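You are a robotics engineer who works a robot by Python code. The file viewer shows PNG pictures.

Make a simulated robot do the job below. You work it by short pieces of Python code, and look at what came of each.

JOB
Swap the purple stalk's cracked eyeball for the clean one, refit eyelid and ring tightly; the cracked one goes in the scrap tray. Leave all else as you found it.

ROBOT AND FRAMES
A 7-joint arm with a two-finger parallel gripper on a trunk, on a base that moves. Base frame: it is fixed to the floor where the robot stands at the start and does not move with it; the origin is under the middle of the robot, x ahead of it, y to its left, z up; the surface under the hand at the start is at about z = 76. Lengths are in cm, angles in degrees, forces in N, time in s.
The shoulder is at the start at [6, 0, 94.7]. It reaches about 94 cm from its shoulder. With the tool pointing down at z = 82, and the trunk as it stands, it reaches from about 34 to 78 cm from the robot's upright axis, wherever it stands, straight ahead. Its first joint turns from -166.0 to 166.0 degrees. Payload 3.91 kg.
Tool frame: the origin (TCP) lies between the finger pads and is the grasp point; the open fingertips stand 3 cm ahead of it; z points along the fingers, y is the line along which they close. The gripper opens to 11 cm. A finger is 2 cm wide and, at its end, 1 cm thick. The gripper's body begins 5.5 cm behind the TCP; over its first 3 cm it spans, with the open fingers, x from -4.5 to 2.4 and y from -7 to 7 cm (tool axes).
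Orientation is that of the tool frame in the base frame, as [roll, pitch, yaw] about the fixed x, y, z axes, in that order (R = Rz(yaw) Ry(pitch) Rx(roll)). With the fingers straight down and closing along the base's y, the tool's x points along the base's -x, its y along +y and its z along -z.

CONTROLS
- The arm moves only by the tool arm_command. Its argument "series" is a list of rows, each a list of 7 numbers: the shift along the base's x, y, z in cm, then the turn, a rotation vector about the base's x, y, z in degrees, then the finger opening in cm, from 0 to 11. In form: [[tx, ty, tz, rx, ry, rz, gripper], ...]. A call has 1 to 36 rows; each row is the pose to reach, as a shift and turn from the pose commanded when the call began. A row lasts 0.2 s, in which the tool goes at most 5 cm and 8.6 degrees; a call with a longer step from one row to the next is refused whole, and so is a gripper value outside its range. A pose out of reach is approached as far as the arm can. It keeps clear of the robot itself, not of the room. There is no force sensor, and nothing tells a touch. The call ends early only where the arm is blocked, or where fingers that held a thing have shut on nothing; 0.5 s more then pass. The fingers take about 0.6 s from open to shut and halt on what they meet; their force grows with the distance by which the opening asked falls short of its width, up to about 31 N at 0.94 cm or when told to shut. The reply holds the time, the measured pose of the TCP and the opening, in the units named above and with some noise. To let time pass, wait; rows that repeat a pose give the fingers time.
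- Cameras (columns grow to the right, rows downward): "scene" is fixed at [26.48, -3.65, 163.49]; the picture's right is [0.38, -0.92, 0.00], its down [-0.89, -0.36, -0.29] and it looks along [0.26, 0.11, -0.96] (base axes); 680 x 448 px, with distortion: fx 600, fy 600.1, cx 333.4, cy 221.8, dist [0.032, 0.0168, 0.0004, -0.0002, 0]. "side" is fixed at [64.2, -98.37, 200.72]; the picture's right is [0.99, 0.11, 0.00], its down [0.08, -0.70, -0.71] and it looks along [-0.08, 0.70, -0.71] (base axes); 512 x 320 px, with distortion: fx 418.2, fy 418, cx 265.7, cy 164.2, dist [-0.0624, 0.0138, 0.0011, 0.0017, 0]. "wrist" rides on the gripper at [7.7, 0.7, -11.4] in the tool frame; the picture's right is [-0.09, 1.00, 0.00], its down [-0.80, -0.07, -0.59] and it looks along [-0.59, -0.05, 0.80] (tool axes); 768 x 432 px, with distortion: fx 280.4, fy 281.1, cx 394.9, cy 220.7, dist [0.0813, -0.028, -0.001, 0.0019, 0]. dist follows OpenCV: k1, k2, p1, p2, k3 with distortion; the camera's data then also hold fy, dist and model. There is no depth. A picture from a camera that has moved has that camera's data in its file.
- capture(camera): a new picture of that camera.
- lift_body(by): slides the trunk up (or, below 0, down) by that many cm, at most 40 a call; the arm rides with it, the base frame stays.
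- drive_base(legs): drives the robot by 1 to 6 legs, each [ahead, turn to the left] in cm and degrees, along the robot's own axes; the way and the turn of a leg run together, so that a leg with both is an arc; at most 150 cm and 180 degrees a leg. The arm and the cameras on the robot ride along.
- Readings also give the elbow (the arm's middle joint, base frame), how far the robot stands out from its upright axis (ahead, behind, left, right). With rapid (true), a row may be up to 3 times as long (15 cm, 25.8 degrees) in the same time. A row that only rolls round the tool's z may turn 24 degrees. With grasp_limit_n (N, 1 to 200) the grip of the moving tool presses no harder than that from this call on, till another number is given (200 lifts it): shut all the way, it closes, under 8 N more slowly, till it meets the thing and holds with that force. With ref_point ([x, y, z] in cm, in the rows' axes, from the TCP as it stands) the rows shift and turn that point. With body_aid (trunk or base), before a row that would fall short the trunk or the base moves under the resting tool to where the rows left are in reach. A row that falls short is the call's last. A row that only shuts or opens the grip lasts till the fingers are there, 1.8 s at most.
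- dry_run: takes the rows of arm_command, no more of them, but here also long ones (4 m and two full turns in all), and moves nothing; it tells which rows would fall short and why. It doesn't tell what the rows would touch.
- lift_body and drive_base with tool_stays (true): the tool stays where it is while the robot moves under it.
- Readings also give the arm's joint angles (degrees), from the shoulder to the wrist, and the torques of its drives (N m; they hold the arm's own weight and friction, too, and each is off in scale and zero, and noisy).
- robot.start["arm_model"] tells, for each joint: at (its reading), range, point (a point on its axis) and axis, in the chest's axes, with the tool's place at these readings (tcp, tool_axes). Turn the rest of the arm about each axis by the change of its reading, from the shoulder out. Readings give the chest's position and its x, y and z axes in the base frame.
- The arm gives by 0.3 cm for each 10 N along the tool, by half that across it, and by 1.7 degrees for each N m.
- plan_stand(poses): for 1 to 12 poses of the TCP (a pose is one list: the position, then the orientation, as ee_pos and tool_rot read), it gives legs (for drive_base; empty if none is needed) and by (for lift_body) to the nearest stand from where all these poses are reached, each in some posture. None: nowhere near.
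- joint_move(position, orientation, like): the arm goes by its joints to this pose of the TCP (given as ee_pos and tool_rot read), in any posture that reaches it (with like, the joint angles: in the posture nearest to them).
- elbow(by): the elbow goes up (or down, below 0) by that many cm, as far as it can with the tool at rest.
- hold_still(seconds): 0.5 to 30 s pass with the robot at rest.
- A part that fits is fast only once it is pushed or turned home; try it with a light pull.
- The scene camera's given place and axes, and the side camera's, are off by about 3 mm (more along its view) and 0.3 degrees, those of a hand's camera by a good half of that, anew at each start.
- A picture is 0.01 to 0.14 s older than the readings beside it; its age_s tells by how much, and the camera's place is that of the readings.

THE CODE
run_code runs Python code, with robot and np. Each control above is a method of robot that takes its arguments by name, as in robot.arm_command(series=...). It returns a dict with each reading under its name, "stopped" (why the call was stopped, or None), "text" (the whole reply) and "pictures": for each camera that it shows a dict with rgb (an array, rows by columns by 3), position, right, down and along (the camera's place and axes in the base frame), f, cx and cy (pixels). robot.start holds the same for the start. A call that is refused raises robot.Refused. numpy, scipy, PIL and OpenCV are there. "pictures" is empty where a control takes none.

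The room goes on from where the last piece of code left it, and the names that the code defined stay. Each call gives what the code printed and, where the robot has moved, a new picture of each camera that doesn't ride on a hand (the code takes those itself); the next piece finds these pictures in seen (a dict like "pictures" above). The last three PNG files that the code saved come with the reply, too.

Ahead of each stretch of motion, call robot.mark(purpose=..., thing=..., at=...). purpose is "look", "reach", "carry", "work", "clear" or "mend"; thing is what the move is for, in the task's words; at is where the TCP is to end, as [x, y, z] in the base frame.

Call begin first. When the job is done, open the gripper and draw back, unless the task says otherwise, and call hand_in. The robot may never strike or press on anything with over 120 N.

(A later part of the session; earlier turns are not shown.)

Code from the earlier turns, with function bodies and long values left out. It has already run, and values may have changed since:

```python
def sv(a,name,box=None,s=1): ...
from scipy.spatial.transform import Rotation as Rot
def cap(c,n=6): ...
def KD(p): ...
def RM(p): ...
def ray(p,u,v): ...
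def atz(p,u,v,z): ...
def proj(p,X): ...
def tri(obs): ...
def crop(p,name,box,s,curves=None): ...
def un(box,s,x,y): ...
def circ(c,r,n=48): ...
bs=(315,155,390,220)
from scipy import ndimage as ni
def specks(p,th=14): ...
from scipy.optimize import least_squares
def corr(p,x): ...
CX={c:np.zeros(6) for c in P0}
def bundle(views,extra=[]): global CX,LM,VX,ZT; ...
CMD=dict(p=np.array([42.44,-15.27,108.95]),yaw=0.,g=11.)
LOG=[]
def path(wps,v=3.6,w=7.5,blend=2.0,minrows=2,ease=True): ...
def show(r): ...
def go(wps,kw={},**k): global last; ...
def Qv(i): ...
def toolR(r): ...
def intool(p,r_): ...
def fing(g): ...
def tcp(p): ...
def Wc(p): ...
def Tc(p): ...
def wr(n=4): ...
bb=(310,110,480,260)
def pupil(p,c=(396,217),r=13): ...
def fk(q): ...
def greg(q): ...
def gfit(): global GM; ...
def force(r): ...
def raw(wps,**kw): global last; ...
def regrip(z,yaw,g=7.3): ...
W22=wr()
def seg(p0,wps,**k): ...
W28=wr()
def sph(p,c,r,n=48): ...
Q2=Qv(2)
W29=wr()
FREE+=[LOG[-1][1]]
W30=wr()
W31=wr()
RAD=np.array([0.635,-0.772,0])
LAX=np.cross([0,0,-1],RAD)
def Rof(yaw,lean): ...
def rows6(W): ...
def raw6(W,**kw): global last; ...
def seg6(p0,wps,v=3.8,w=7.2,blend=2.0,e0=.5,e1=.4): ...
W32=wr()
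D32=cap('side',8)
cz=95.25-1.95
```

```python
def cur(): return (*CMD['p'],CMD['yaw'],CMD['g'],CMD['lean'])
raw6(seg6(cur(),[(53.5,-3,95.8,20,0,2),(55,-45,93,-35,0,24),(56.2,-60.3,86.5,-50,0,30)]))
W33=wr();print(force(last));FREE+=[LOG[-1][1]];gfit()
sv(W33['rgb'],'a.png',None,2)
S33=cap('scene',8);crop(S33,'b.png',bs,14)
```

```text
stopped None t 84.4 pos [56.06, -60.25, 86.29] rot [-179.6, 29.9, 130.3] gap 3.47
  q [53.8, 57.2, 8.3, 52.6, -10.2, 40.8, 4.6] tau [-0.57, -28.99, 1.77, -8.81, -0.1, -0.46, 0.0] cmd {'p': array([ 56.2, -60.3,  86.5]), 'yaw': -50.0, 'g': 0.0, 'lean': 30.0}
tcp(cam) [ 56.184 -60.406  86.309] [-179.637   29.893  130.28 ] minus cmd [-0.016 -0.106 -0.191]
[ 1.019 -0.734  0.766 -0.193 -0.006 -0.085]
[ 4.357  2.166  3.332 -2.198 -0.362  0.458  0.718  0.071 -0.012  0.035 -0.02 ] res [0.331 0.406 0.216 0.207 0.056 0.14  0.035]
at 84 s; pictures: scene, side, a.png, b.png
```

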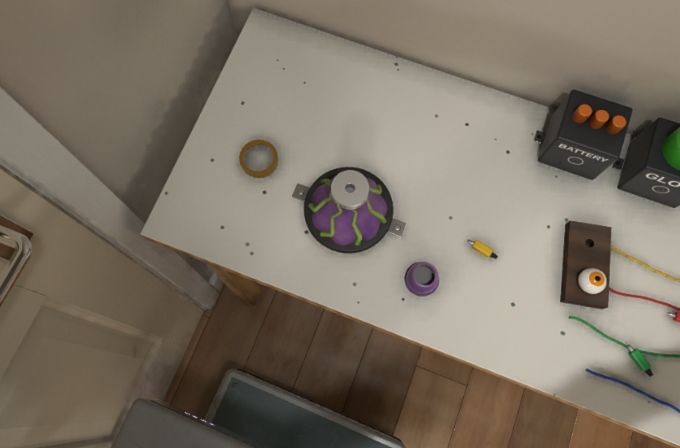

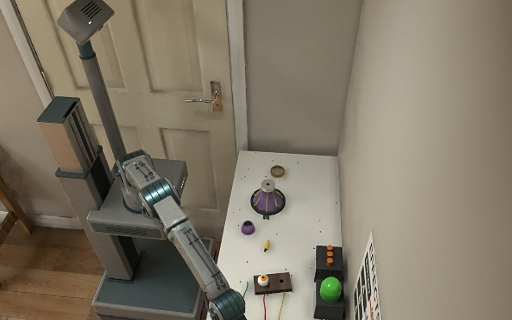

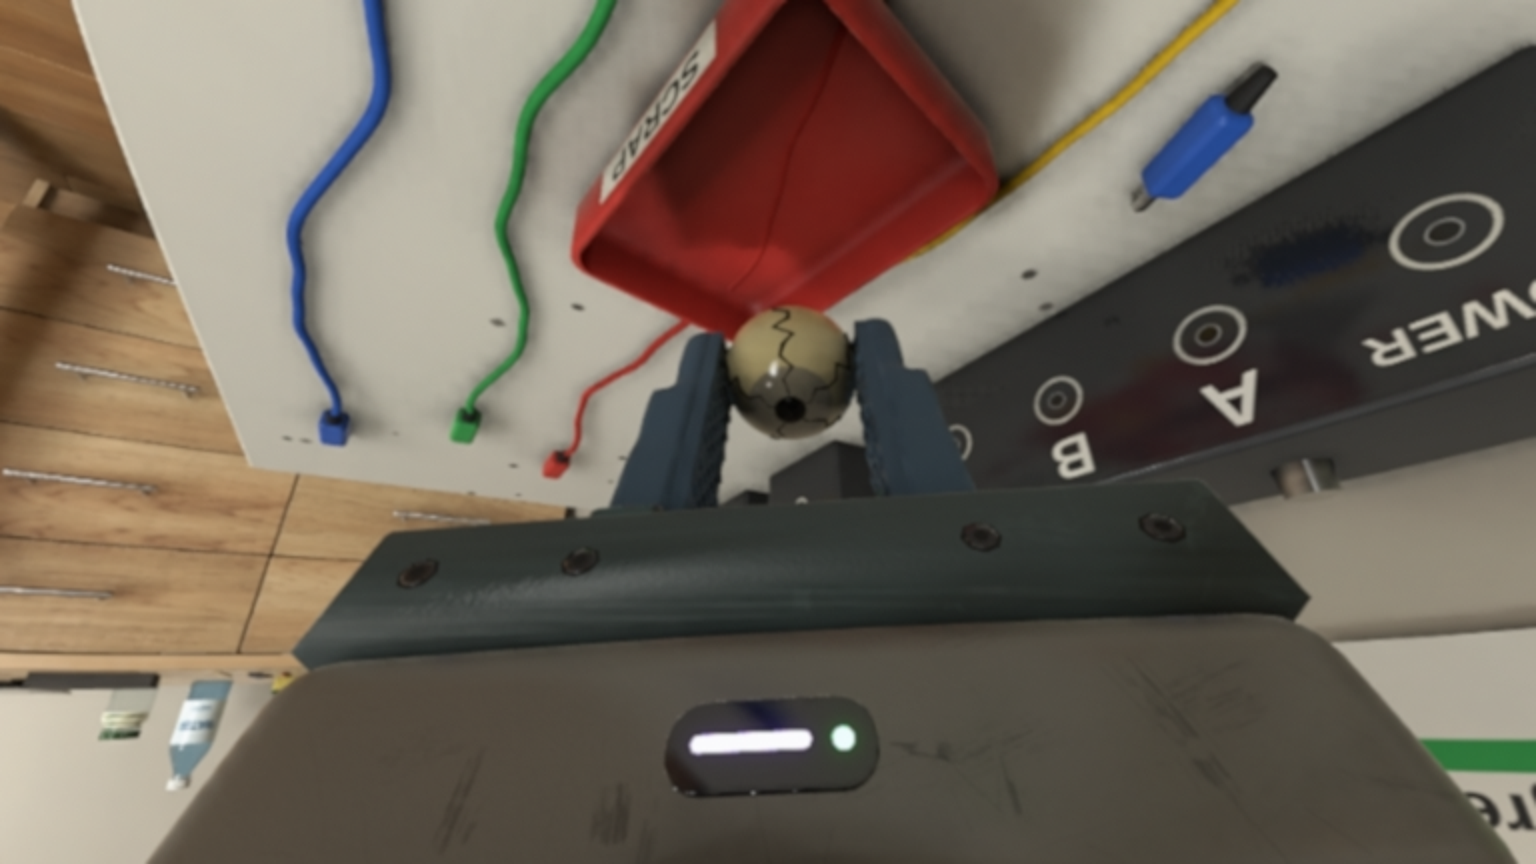

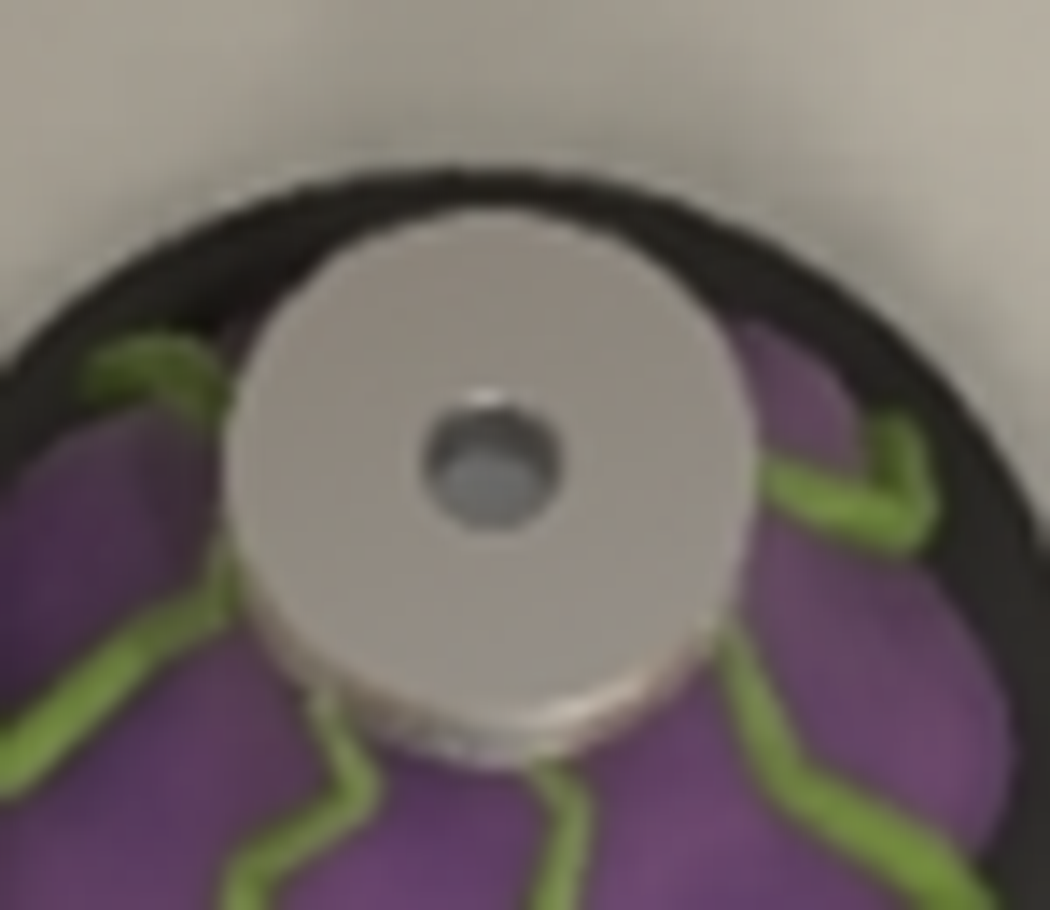

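```python
q=Wc(W33)
print(tri([(Q2,*un((50,150),8,193,207)),(q,577/2,258/2)]))
print(tri([(Q2,*un((50,150),8,970,562)),(q,993/2,190/2)]))
for uv in [(578,260),(993,190),(805,-8),(735,338)]: print(atz(q,uv[0]/2,uv[1]/2,78.6))
t,R=tcp(W33);print('ball',t+R@[0,0,1.95])
print('floor', atz(q,790/2,170/2,76.3))
# socket hole
print(tri([(Wc(W32),*un((310,90),6,523,271)),(corr(S33,CX['scene']),*un(bs,14,492,465)),(corr(D32,CX['side']),*un((248,158),24,482,631))]))
print('bottom',tri([(Wc(W32),*un((310,90),6,524,245)),(corr(S33,CX['scene']),*un(bs,14,490,505))]))
for z in (86.2,85.5,85,84.5): print(z,(proj(Wc(W32),atz(Wc(W32),*un((310,90),6,523,271),86.2)*[1,1,0]+[0,0,z])-(310,90)+.5)*6)
```

```text
(array([ 52.172, -66.67 ,  78.948]), [array([ 1.2, -0.1]), array([-1.1,  1.6])])
(array([ 61.84 , -57.21 ,  78.641]), [array([ 0.1, -0.2]), array([0.1, 0.7])])
[ 52.329 -66.971  78.6  ]
[ 61.824 -57.2    78.6  ]
[ 53.928 -56.243  78.6  ]
[ 59.146 -68.067  78.6  ]
ball [ 56.803 -61.155  84.618]
floor [ 57.462 -61.552  76.3  ]
(array([53.25 ,  5.391, 86.072]), [array([0.7, 1.2]), array([0.3, 0.2]), array([-0.1,  0.1])])
bottom (array([53.717,  5.575, 83.512]), [array([0.1, 0.3]), array([0. , 0.2])])
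86.2 [[523.5 271.5]]
85.5 [[523.523 251.398]]
85 [[523.539 237.657]]
84.5 [[523.555 224.4  ]]
at 84 s; pictures: none, as the robot has not moved
```

```python
raw6([(56.3,-60.6,z,-50,0,30) for z in (85.4,83.7,82.3,81.5,81.0,80.8)])
W34=wr();print(force(last))
sv(W34['rgb'],'a.png',None,2)
```

```text
stopped None t 85.7 pos [56.29, -60.64, 81.01] rot [-179.7, 30.0, 130.4] gap 3.47
  q [53.6, 61.2, 7.6, 53.5, -10.3, 35.7, 4.8] tau [-0.55, -26.67, 1.56, -7.89, -0.08, -0.34, -0.01] cmd {'p': array([ 56.3, -60.6,  80.8]), 'yaw': -50.0, 'g': 0.0, 'lean': 30.0}
tcp(cam) [ 56.278 -60.683  81.039] [-179.595   29.984  130.249] minus cmd [-0.022 -0.083  0.239]
[ 2.602 -2.801 -3.62  -0.053  0.082 -0.063]
at 86 s; pictures: scene, side, a.png
```

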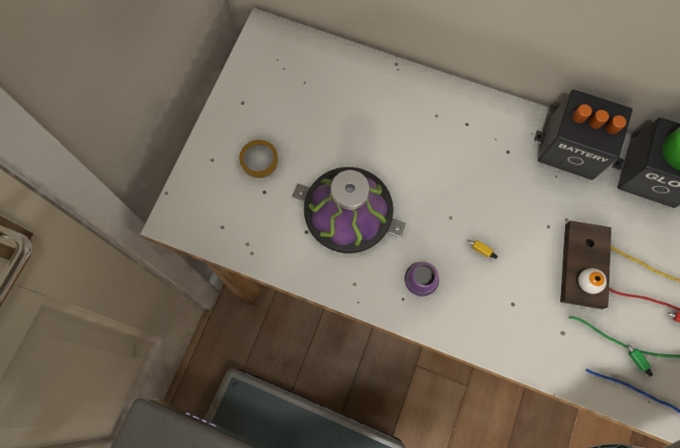

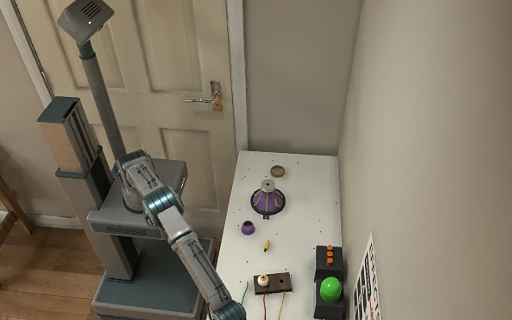

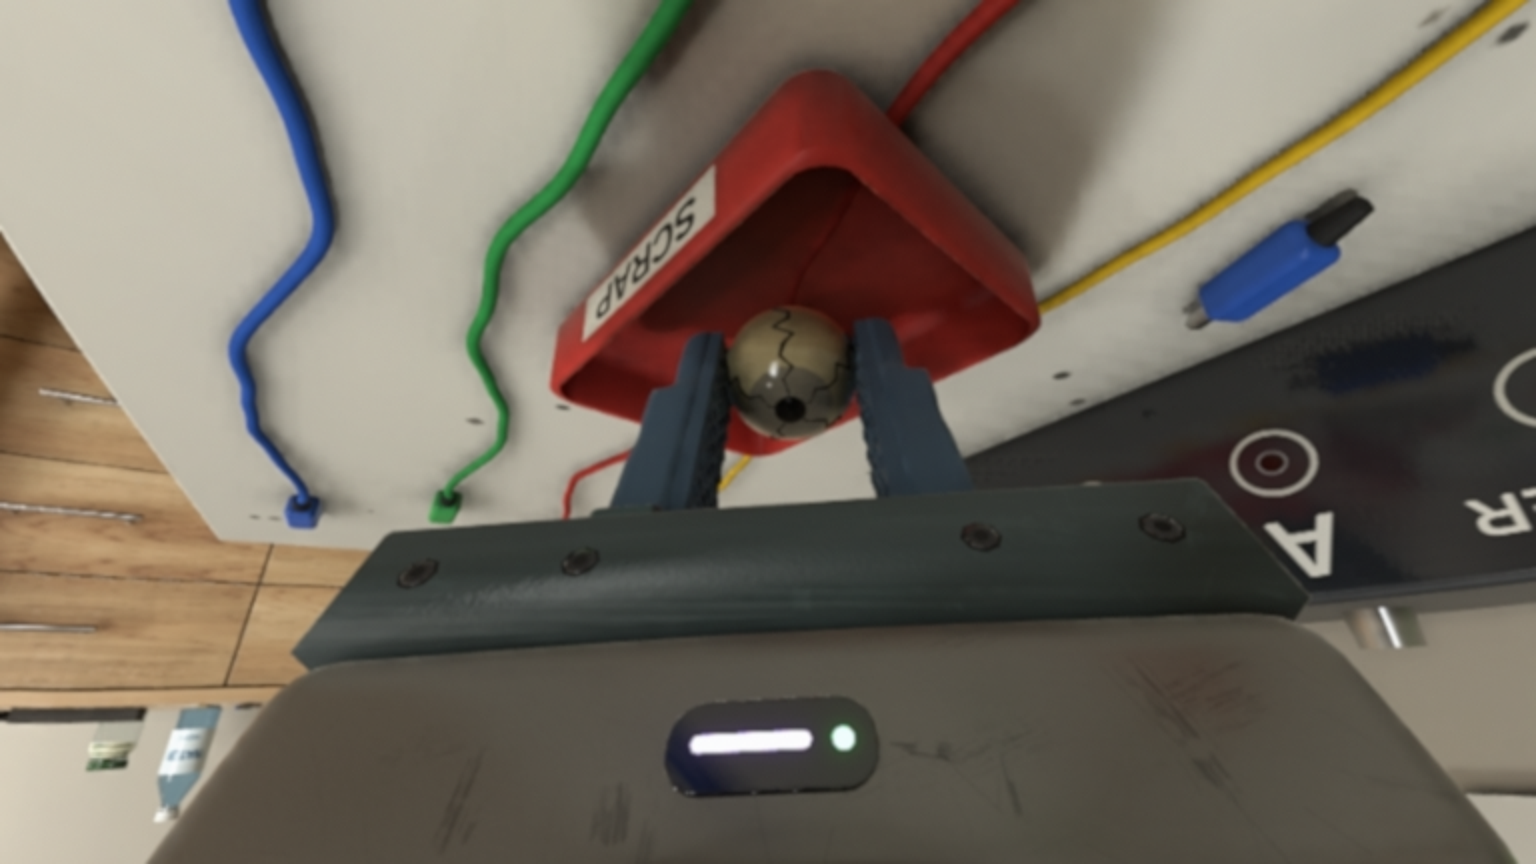

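```python
robot.mark(purpose='clear',thing='cracked eyeball',at=[56.3,-60.6,80.9])
raw6([(56.3,-60.6,80.8,-50,4.8,30)])
W35=wr();sv(W35['rgb'],'a.png',None,2)
robot.mark(purpose='reach',thing='clean eyeball',at=[55.66,-30.57,81.65])
raw6(seg6(cur(),[(55,-58.5,87.5,-48,5,28),(55.66,-32,88.5,-3,5.5,2),(55.66,-30.57,84.8,0,5.5,0)]))
W36=wr();print(force(last));FREE=FREE[:-1]+[LOG[-1][1]];gfit()
sv(W36['rgb'],'b.png',None,2)
crop(Wc(W36),'c.png',(330,90,460,210),8,[sph(Wc(W36),[55.665,-30.571,79.65],1.75),circ([55.665,-30.571,81.39],.38)])
```

```text
stopped None t 86.4 pos [56.27, -60.61, 80.8] rot [-179.6, 30.0, 130.1] gap 4.85
  q [53.5, 61.2, 7.4, 53.6, -10.3, 35.5, 5.1] tau [0.02, -28.88, 1.98, -8.83, 0.06, -0.41, -0.06] cmd {'p': array([ 56.3, -60.6,  80.8]), 'yaw': -50.0, 'g': 4.8, 'lean': 30.0}
tcp(cam) [ 56.321 -60.589  80.833] [-179.64    29.957  130.063] minus cmd [0.021 0.011 0.033]
stopped None t 89.2 pos [55.72, -30.51, 84.9] rot [179.9, -0.1, 179.9] gap 5.44
  q [44.6, 41.1, 20.1, 84.2, -15.6, 57.6, -20.6] tau [0.08, -23.09, 3.16, -7.57, 0.1, 0.18, -0.01] cmd {'p': array([ 55.66, -30.57,  84.8 ]), 'yaw': 0.0, 'g': 5.5, 'lean': 0.0}
tcp(cam) [ 55.748 -30.672  84.759] [179.981  -0.155 179.879] minus cmd [ 0.088 -0.102 -0.041]
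[-0.415 -0.31   0.254  0.195 -0.012 -0.014]
[ 3.78   0.385  2.777 -0.724 -0.321  0.313  0.734  0.054  0.001  0.075 -0.021] res [0.346 0.387 0.208 0.19  0.058 0.051 0.035]
at 89 s; pictures: scene, side, a.png, b.png, c.png
```

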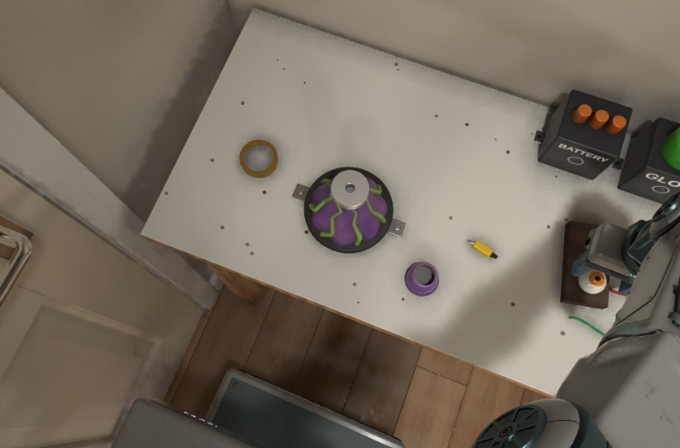

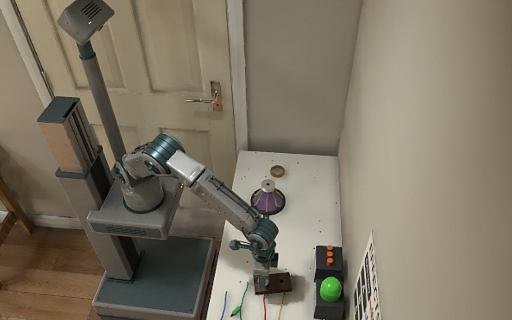

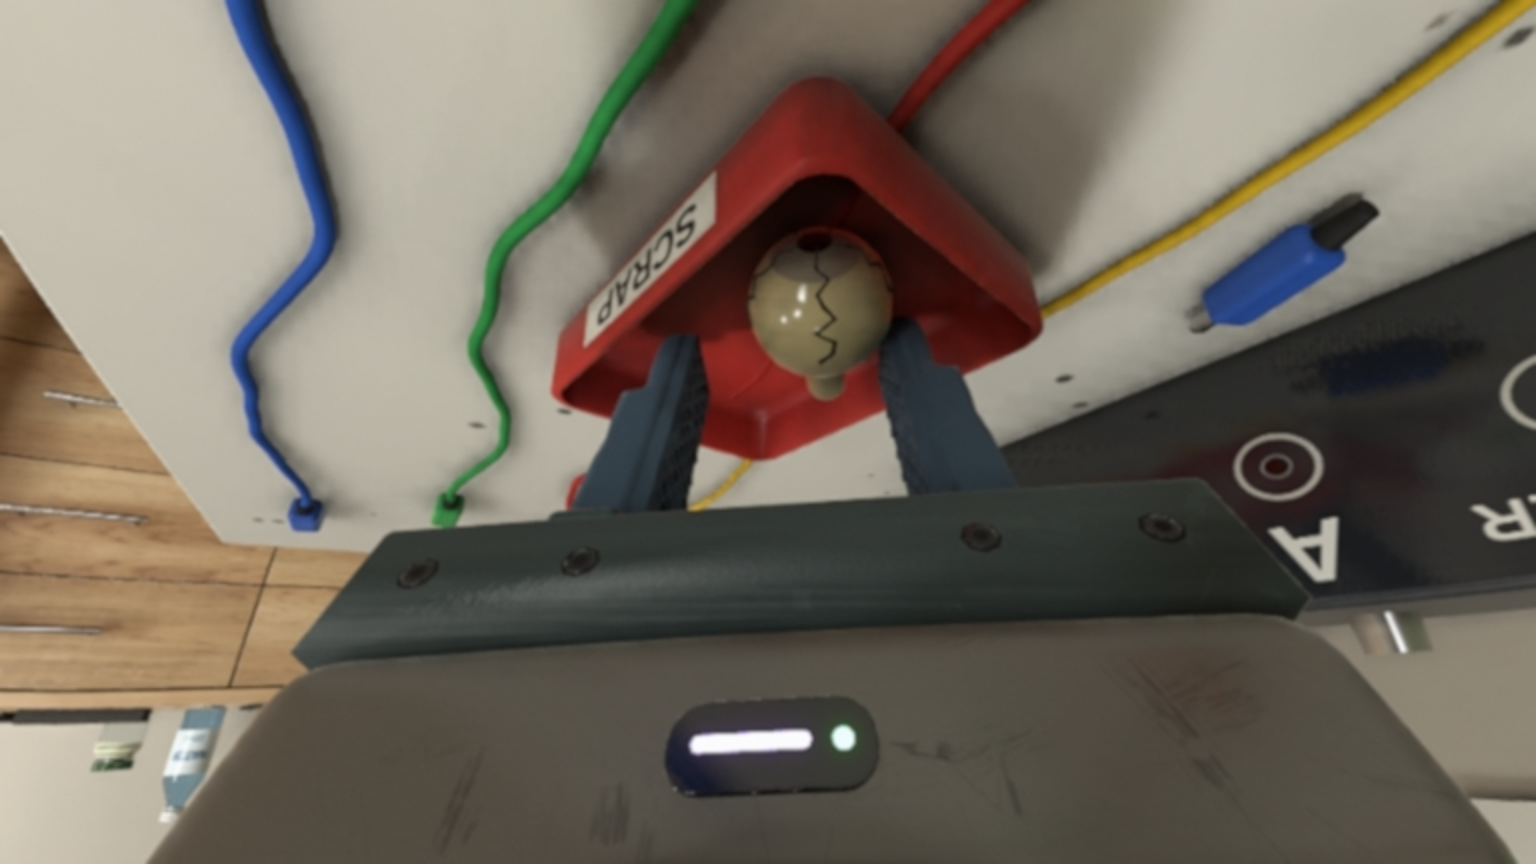

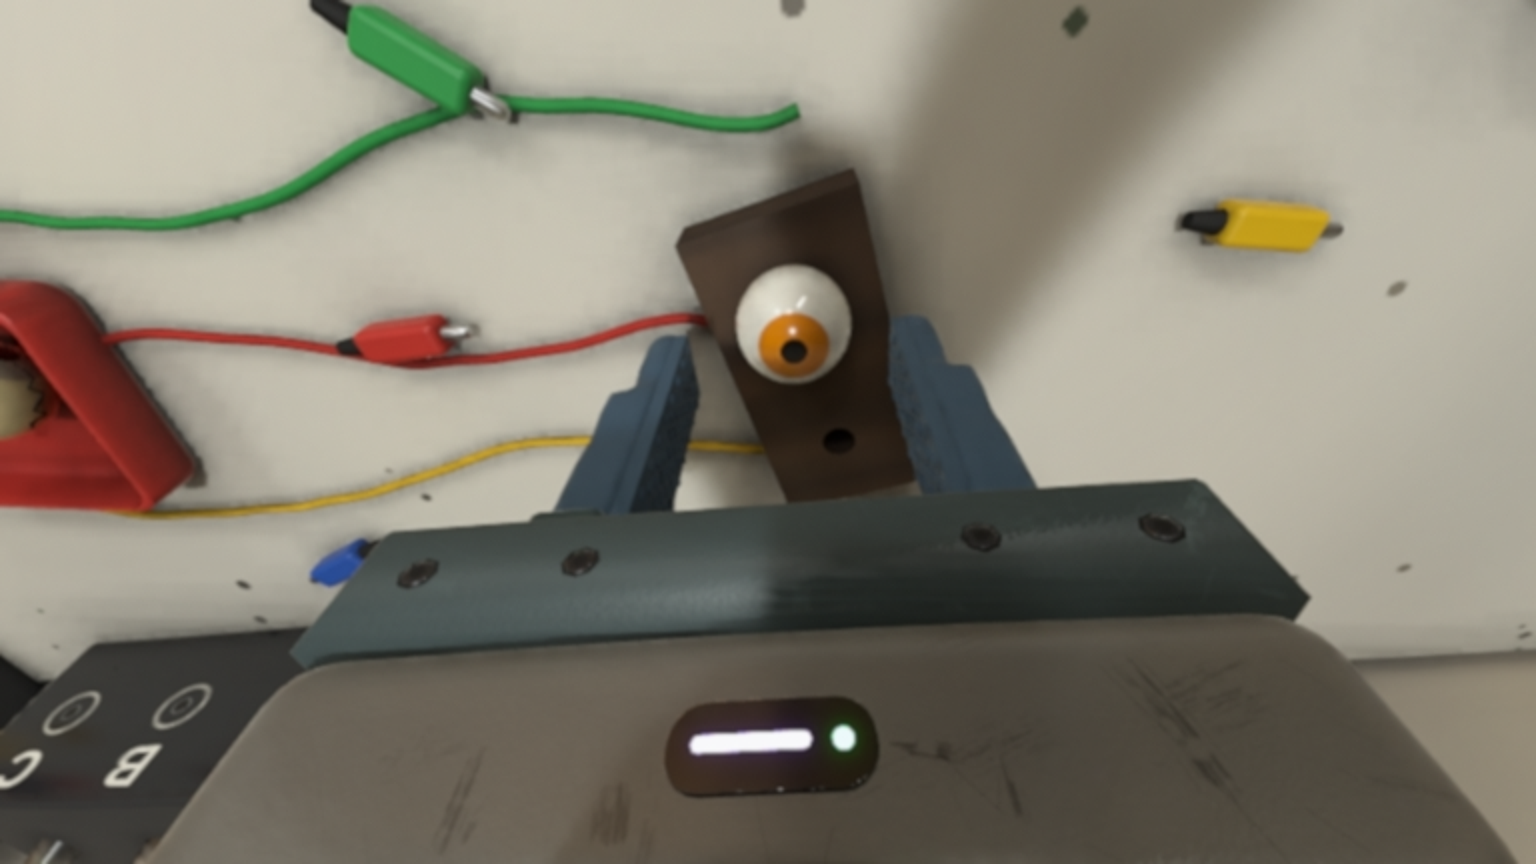

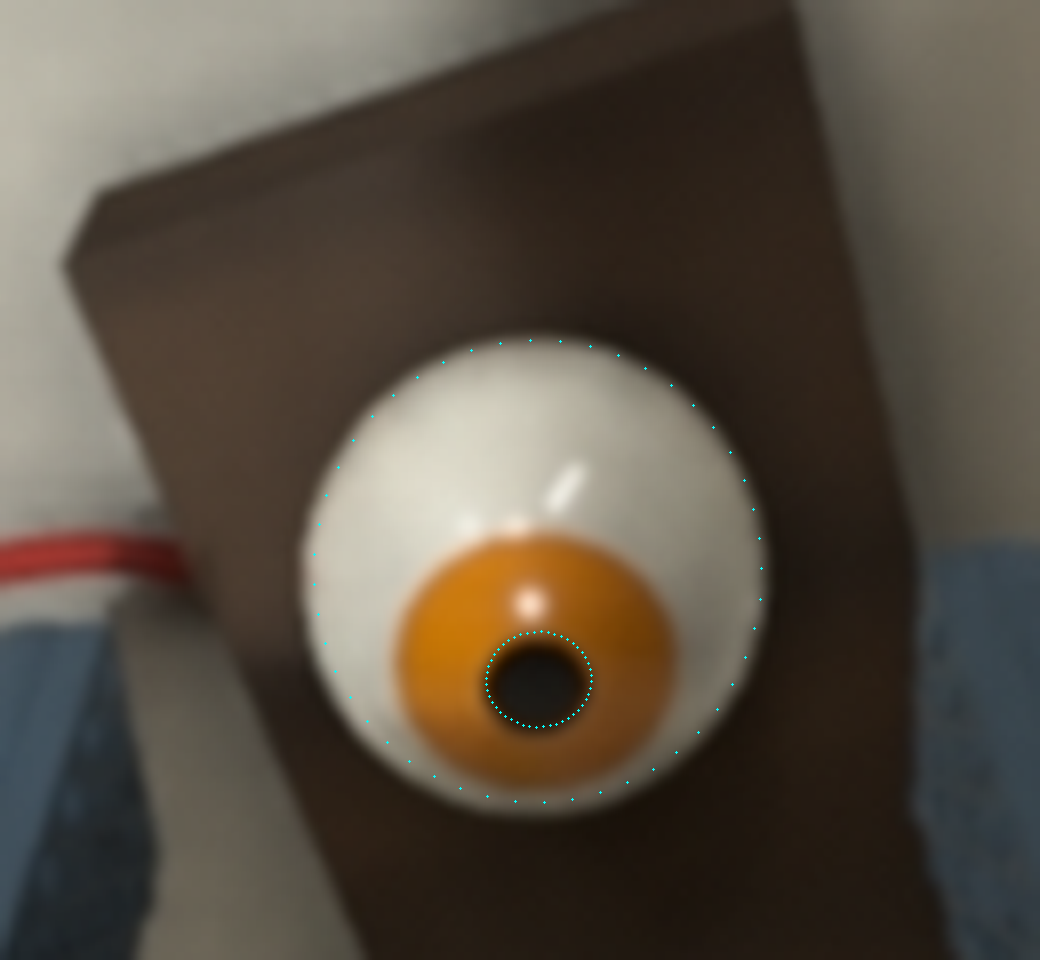

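```python
CL=(55.65,-30.53)
go([(*CL,81.68,0,5.0)],v=1.4)
W37=wr();print(pupil(W37,(396,203)));FREE+=[LOG[-1][1]]
raw([(*CL,81.68,0,0)],grasp_limit_n=20)
W38=wr();print(pupil(W38,(396,203)),force(last))
robot.mark(purpose='carry',thing='clean eyeball',at=[53.35,5.5,89.7])
raw([(*CL,z,0,0) for z in (81.9,82.2,82.6)])
W39=wr();print(pupil(W39,(396,203)),force(last))
crop(Wc(W37),'a.png',bb,6);crop(Wc(W38),'b.png',bb,6);crop(Wc(W39),'c.png',bb,6)
```

```text
stopped None t 90.5 pos [55.47, -30.51, 81.72] rot [179.9, -0.1, 179.9] gap 5.12
  q [45.1, 43.5, 20.7, 85.6, -17.6, 54.2, -19.1] tau [-0.12, -23.2, 3.31, -6.9, -0.02, 0.03, -0.06] cmd {'p': array([ 55.65, -30.53,  81.68]), 'yaw': 0.0, 'g': 5.0, 'lean': 0.0}
tcp(cam) [ 55.582 -30.588  81.642] [-179.978   -0.286  179.897] minus cmd [-0.068 -0.058 -0.038]
(array([396.312, 204.871]), (14.423016548156738, 15.612759590148926))
stopped None t 91.6 pos [55.46, -30.52, 81.67] rot [179.9, -0.1, 179.9] gap 3.39
  q [45.1, 43.6, 20.7, 85.6, -17.6, 54.1, -19.1] tau [-0.42, -22.37, 3.29, -7.49, 0.02, 0.17, -0.06] cmd {'p': array([ 55.65, -30.53,  81.68]), 'yaw': 0.0, 'g': 0.0, 'lean': 0.0}
tcp(cam) [ 55.568 -30.604  81.599] [179.998  -0.303 179.895] minus cmd [-0.082 -0.074 -0.081]
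(array([395.746, 205.451]), (14.434012413024902, 16.41167640686035)) [ 0.975 -0.598 -0.852  0.165  0.228  0.037]
stopped None t 92.6 pos [55.55, -30.45, 82.72] rot [179.9, -0.1, 179.9] gap 3.39
  q [45.1, 42.9, 20.8, 85.1, -17.2, 55.3, -19.3] tau [-0.14, -22.74, 3.55, -7.47, 0.06, 0.12, -0.06] cmd {'p': array([ 55.65, -30.53,  82.6 ]), 'yaw': 0.0, 'g': 0.0, 'lean': 0.0}
tcp(cam) [ 55.718 -30.558  82.74 ] [179.993  -0.149 179.853] minus cmd [ 0.068 -0.028  0.14 ]
(array([395.706, 205.46 ]), (14.350946426391602, 16.40658187866211)) [ 0.43  -0.393 -0.248  0.172  0.071  0.037]
at 93 s; pictures: scene, side, a.png, b.png, c.png
```

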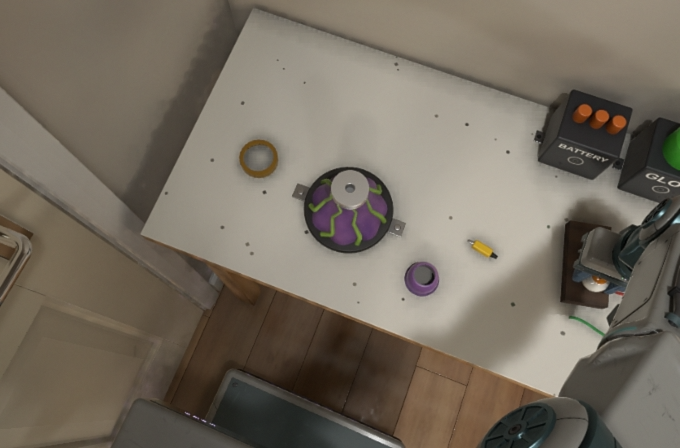

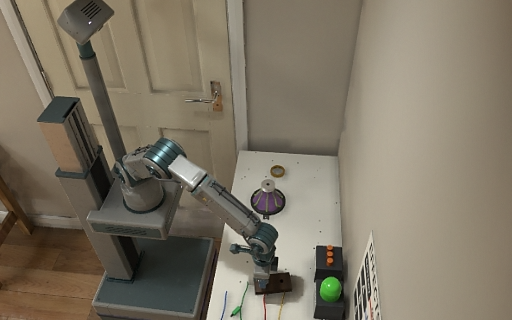

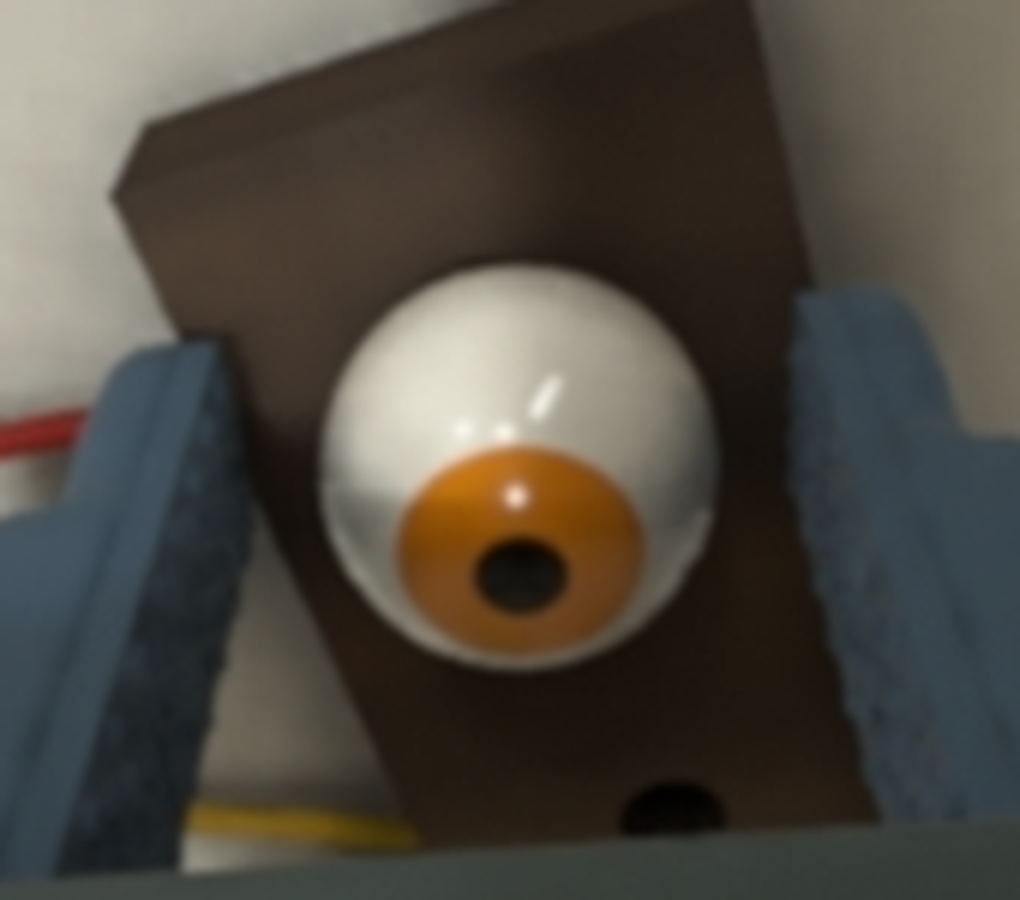

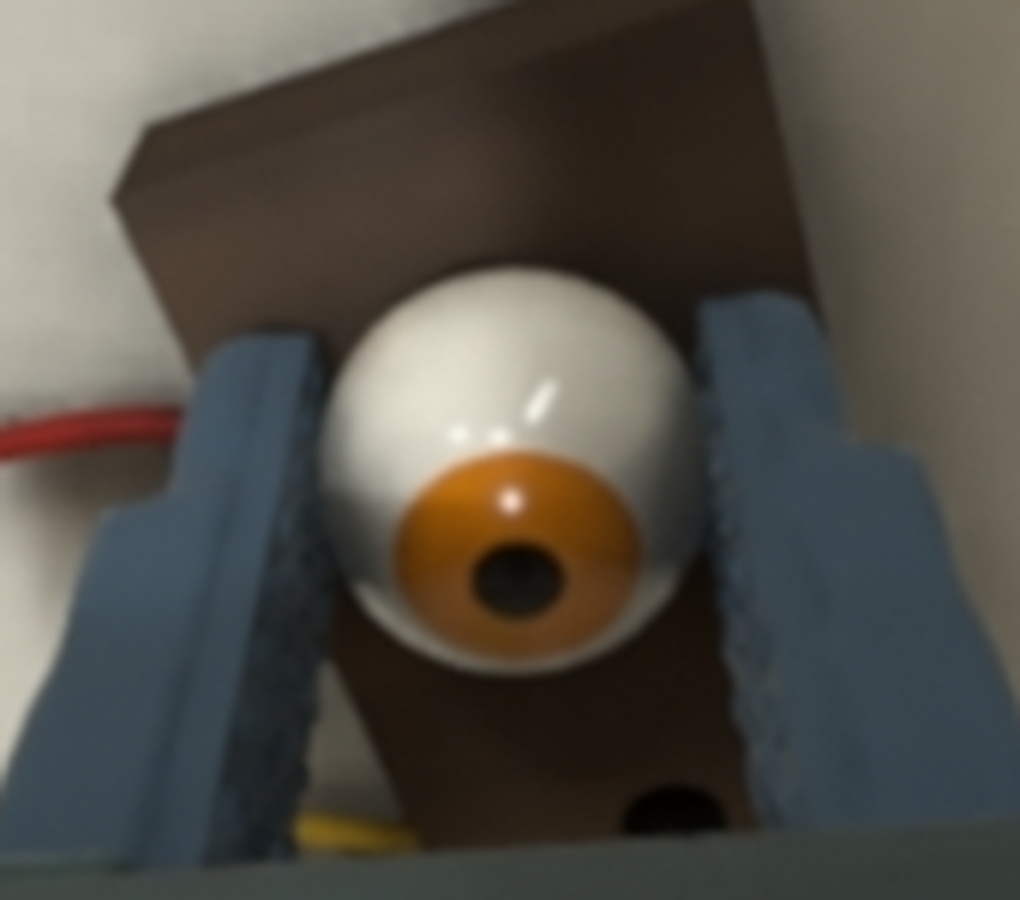

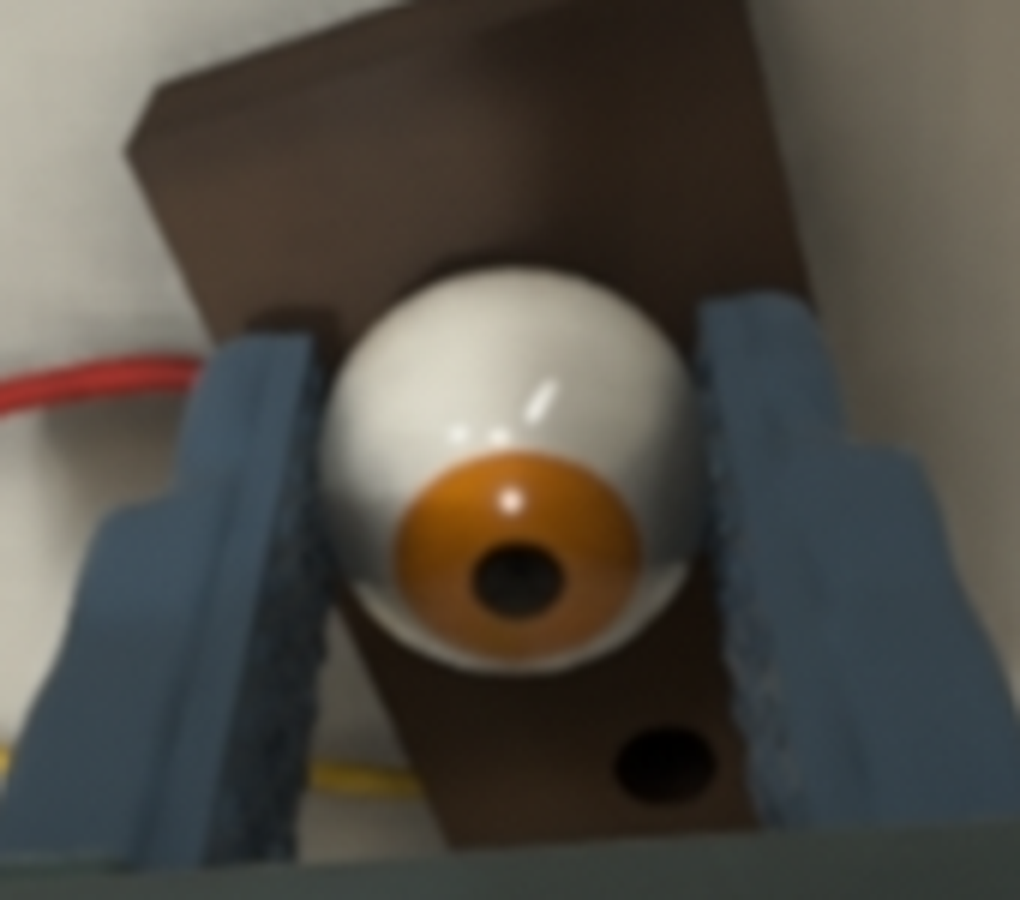

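```python
w=[(*CL,83.2,0,0,0),(*CL,84.4,0,0,0)]
w+=seg6(w[-1],[(*CL,87,0,0,0),(54.2,-8,95,18,0,0),(53.3,5.45,95,30,0,0),(53.3,5.45,91.9,30,0,0)],v=3.6,e0=.65,e1=.3)
raw6(w)
W40=wr();print(pupil(W40,(396,204)),force(last));FREE+=[LOG[-1][1]];gfit()
def collar(p,zt,name=None,r=2.62,zc=84.6,a0=55,box=(330,90,460,210)):
    """fit the collar's lower outline (against purple) in the tool frame; zt: tool height"""
    q=Tc(p);rgb=p['rgb'].astype(float);ch=(rgb[...,0]+rgb[...,2])/2/(rgb[...,1]+5)
    c=np.zeros(2);an=np.radians(np.linspace(-a0,a0,61))
    for it in range(3):
        pts=[]
        for a in an:
            rr=np.arange(r-.35,r+.35,.01)
            uv=proj(q,np.c_[c[0]+rr*np.cos(a),c[1]+rr*np.sin(a),np.full(len(rr),zt-zc)])
            pr=ni.map_coordinates(rgb[...,1],uv.T[::-1],order=3);cc=ni.map_coordinates(ch,uv.T[::-1],order=1)
            if cc[-8:].min()<1.2: continue
            k=np.argmin(np.gradient(pr));pts.append([c[0]+rr[k]*np.cos(a),c[1]+rr[k]*np.sin(a)])
        pts=np.array(pts);c=least_squares(lambda c:np.linalg.norm(pts-c,axis=1)-r,c,loss='cauchy',f_scale=.03).x
    if name: crop(q,name,box,8,[np.c_[pts,np.full(len(pts),zt-zc)],circ([*c,zt-86.22],2.6)])
    return c,len(pts),np.median(np.abs(np.linalg.norm(pts-c,axis=1)-r))
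for nm,p,z in [('22',W22,89.8),('28',W28,92.65),('29',W29,89.73),('30',W30,89.72),('31',W31,90.22),('32',W32,95.23)]: print(nm,collar(p,z,'a.png' if nm=='32' else None))
print('now',collar(W40,91.93,'b.png'))
print('hole in W32',atz(Tc(W32),*un((310,90),6,523,273),95.23-86.2))
for p,z in ((W29,89.73),(W30,89.72)): print('cracked pupil',atz(Tc(p),*pupil(p,(396,204))[0],z-89.45))
print('cracked ball',atz(Tc(W30),*un(bb,6,515,458),1.98))
print('clean pupil',atz(Tc(W40),*pupil(W40,(396,204))[0],0.24),'ball',atz(Tc(W40),*un(bb,6,516,470),1.95))
```

```text
stopped None t 96.2 pos [53.14, 5.45, 92.04] rot [-179.8, -0.1, -149.9] gap 3.39
  q [21.6, 23.2, 35.7, 104.5, -16.1, 57.4, -9.4] tau [0.14, -16.49, 3.3, -7.47, 0.06, 0.16, -0.04] cmd {'p': array([53.3 ,  5.45, 91.9 ]), 'yaw': 30.0, 'g': 0.0, 'lean': 0.0}
tcp(cam) [53.318  5.48  92.004] [-179.848   -0.06  -149.844] minus cmd [0.018 0.03  0.104]
(array([395.691, 205.633]), (14.369662284851074, 16.300716400146484)) [-0.834 -0.628  1.251  0.153 -0.068  0.017]
[ 3.797  0.167  2.758 -0.675 -0.284  0.268  0.734  0.063  0.003  0.077 -0.024] res [0.347 0.39  0.198 0.188 0.056 0.053 0.034]
22 (array([0.002, 0.072]), 30, np.float64(0.005020260503409979))
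28 (array([ 0.021, -0.065]), 29, np.float64(0.028902829672714958))
29 (array([ 0.076, -0.035]), 28, np.float64(0.009294031456168694))
30 (array([ 0.09 , -0.043]), 28, np.float64(0.0004417612648057734))
31 (array([ 0.08 , -0.023]), 28, np.float64(0.009506633591345626))
32 (array([0.216, 0.156]), 35, np.float64(0.009846781477760302))
now (array([-0.025, -0.047]), 26, np.float64(0.009710752411810075))
hole in W32 [0.333 0.143 9.03 ]
cracked pupil [ 0.088 -0.052  0.28 ]
cracked pupil [ 0.074 -0.024  0.27 ]
cracked ball [0.118 0.018 1.98 ]
clean pupil [-0.002  0.018  0.24 ] ball [0.012 0.018 1.95 ]
at 96 s; pictures: scene, side, a.png, b.png
```

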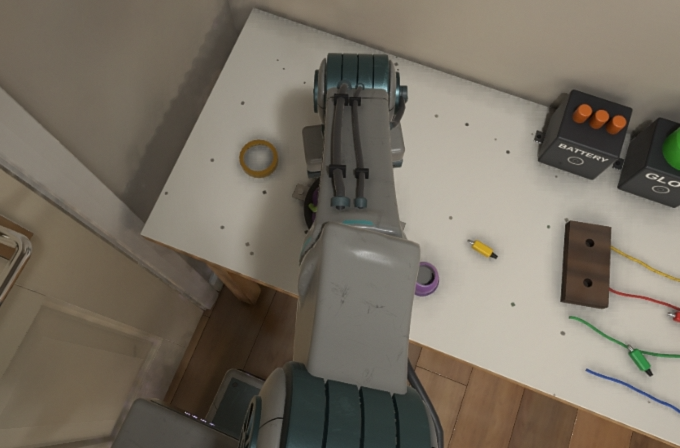

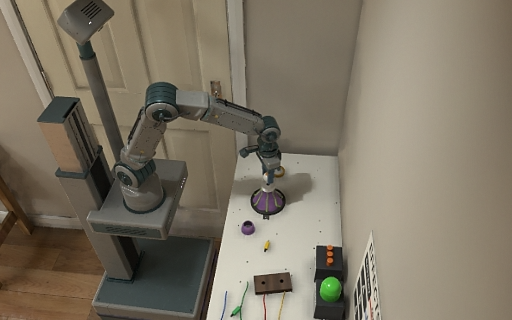

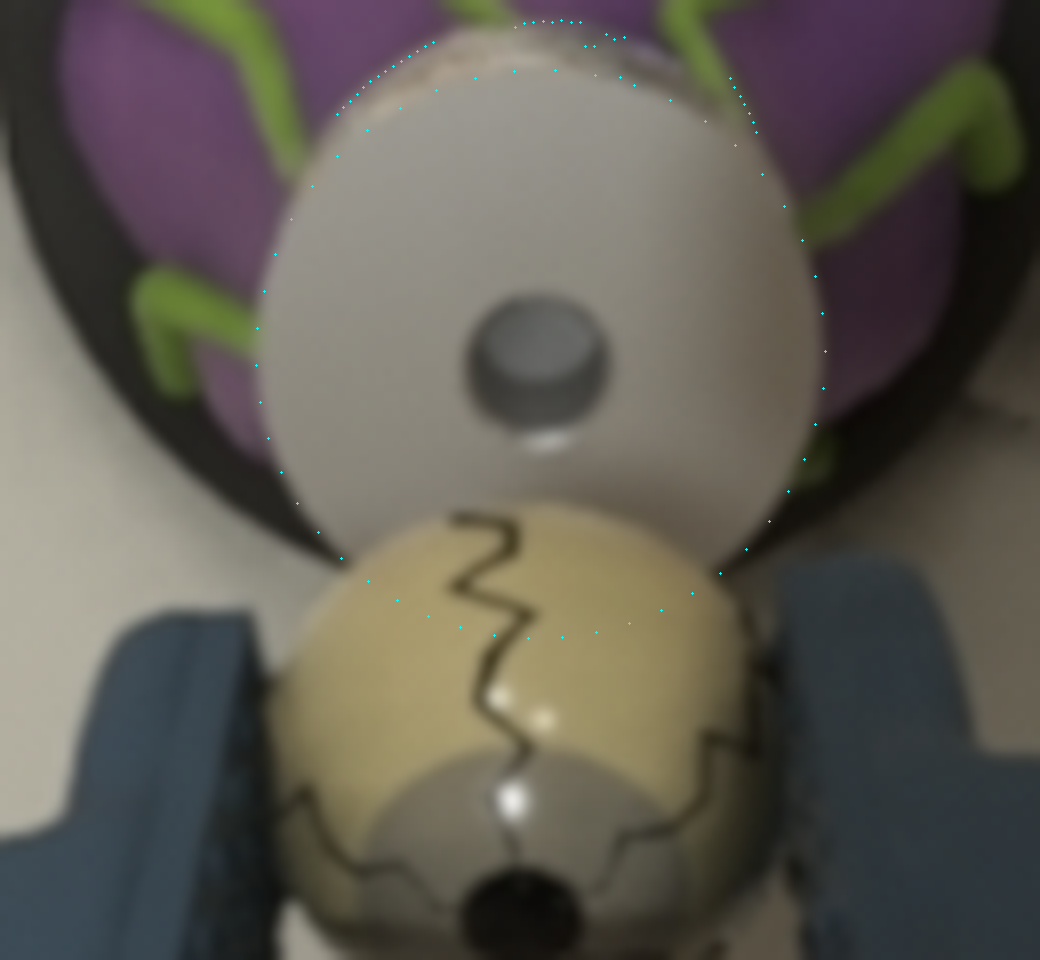

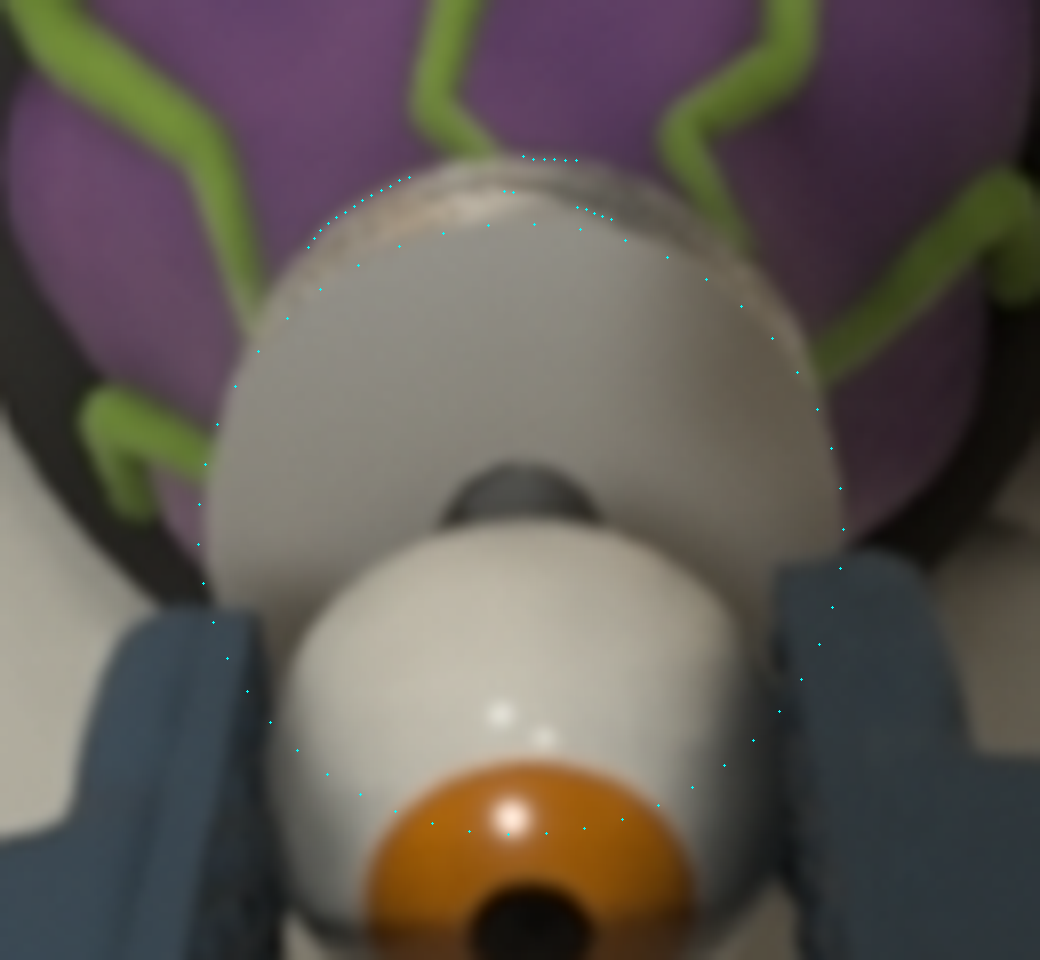

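```python
SK=(53.31,5.43)
raw([(*SK,z,30,0) for z in (91.55,91.25,91.0,90.75)])
W41=wr();pp=pupil(W41,(396,204))[0];f=force(last);print(pp,f,collar(W41,90.78))
if f[2]>-4 and abs(pp[1]-205.6)<.8:
    raw([(*SK,z,30,0) for z in (90.35,90.0,89.75,89.55,89.42)])
    W42=wr();print(pupil(W42,(396,204)),force(last),collar(W42,89.68))
    crop(Wc(W42),'b.png',bb,6)
crop(Wc(W41),'a.png',bb,6)
```

```text
stopped None t 97.3 pos [53.22, 5.43, 90.81] rot [-179.9, -0.2, -149.9] gap 3.39
  q [21.2, 24.2, 35.2, 105.2, -16.8, 56.0, -8.9] tau [0.05, -16.06, 3.13, -7.33, -0.12, -0.05, -0.03] cmd {'p': array([53.31,  5.43, 90.75]), 'yaw': 30.0, 'g': 0.0, 'lean': 0.0}
tcp(cam) [53.317  5.451 90.789] [-179.894   -0.238 -149.914] minus cmd [0.007 0.021 0.039]
[395.661 205.656] [ 0.548 -0.454 -0.551  0.018 -0.034  0.007] (array([-0.01 ,  0.071]), 27, np.float64(0.008759266397927679))
stopped None t 98.5 pos [53.16, 5.45, 89.72] rot [179.9, -0.4, -149.9] gap 3.39
  q [20.7, 25.3, 34.6, 105.7, -17.4, 54.6, -8.4] tau [0.12, -13.5, 1.93, -6.39, -0.42, -0.6, -0.03] cmd {'p': array([53.31,  5.43, 89.42]), 'yaw': 30.0, 'g': 0.0, 'lean': 0.0}
tcp(cam) [53.387  5.401 89.743] [ 179.972   -0.275 -149.914] minus cmd [ 0.077 -0.029  0.323]
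(array([395.749, 205.634]), (14.227234840393066, 16.362428665161133)) [ 3.707 -0.802 -7.79  -0.049  0.031  0.006] (array([-0.02 ,  0.021]), 28, np.float64(0.009983738260546104))
at 99 s; pictures: scene, side, b.png, a.png
```

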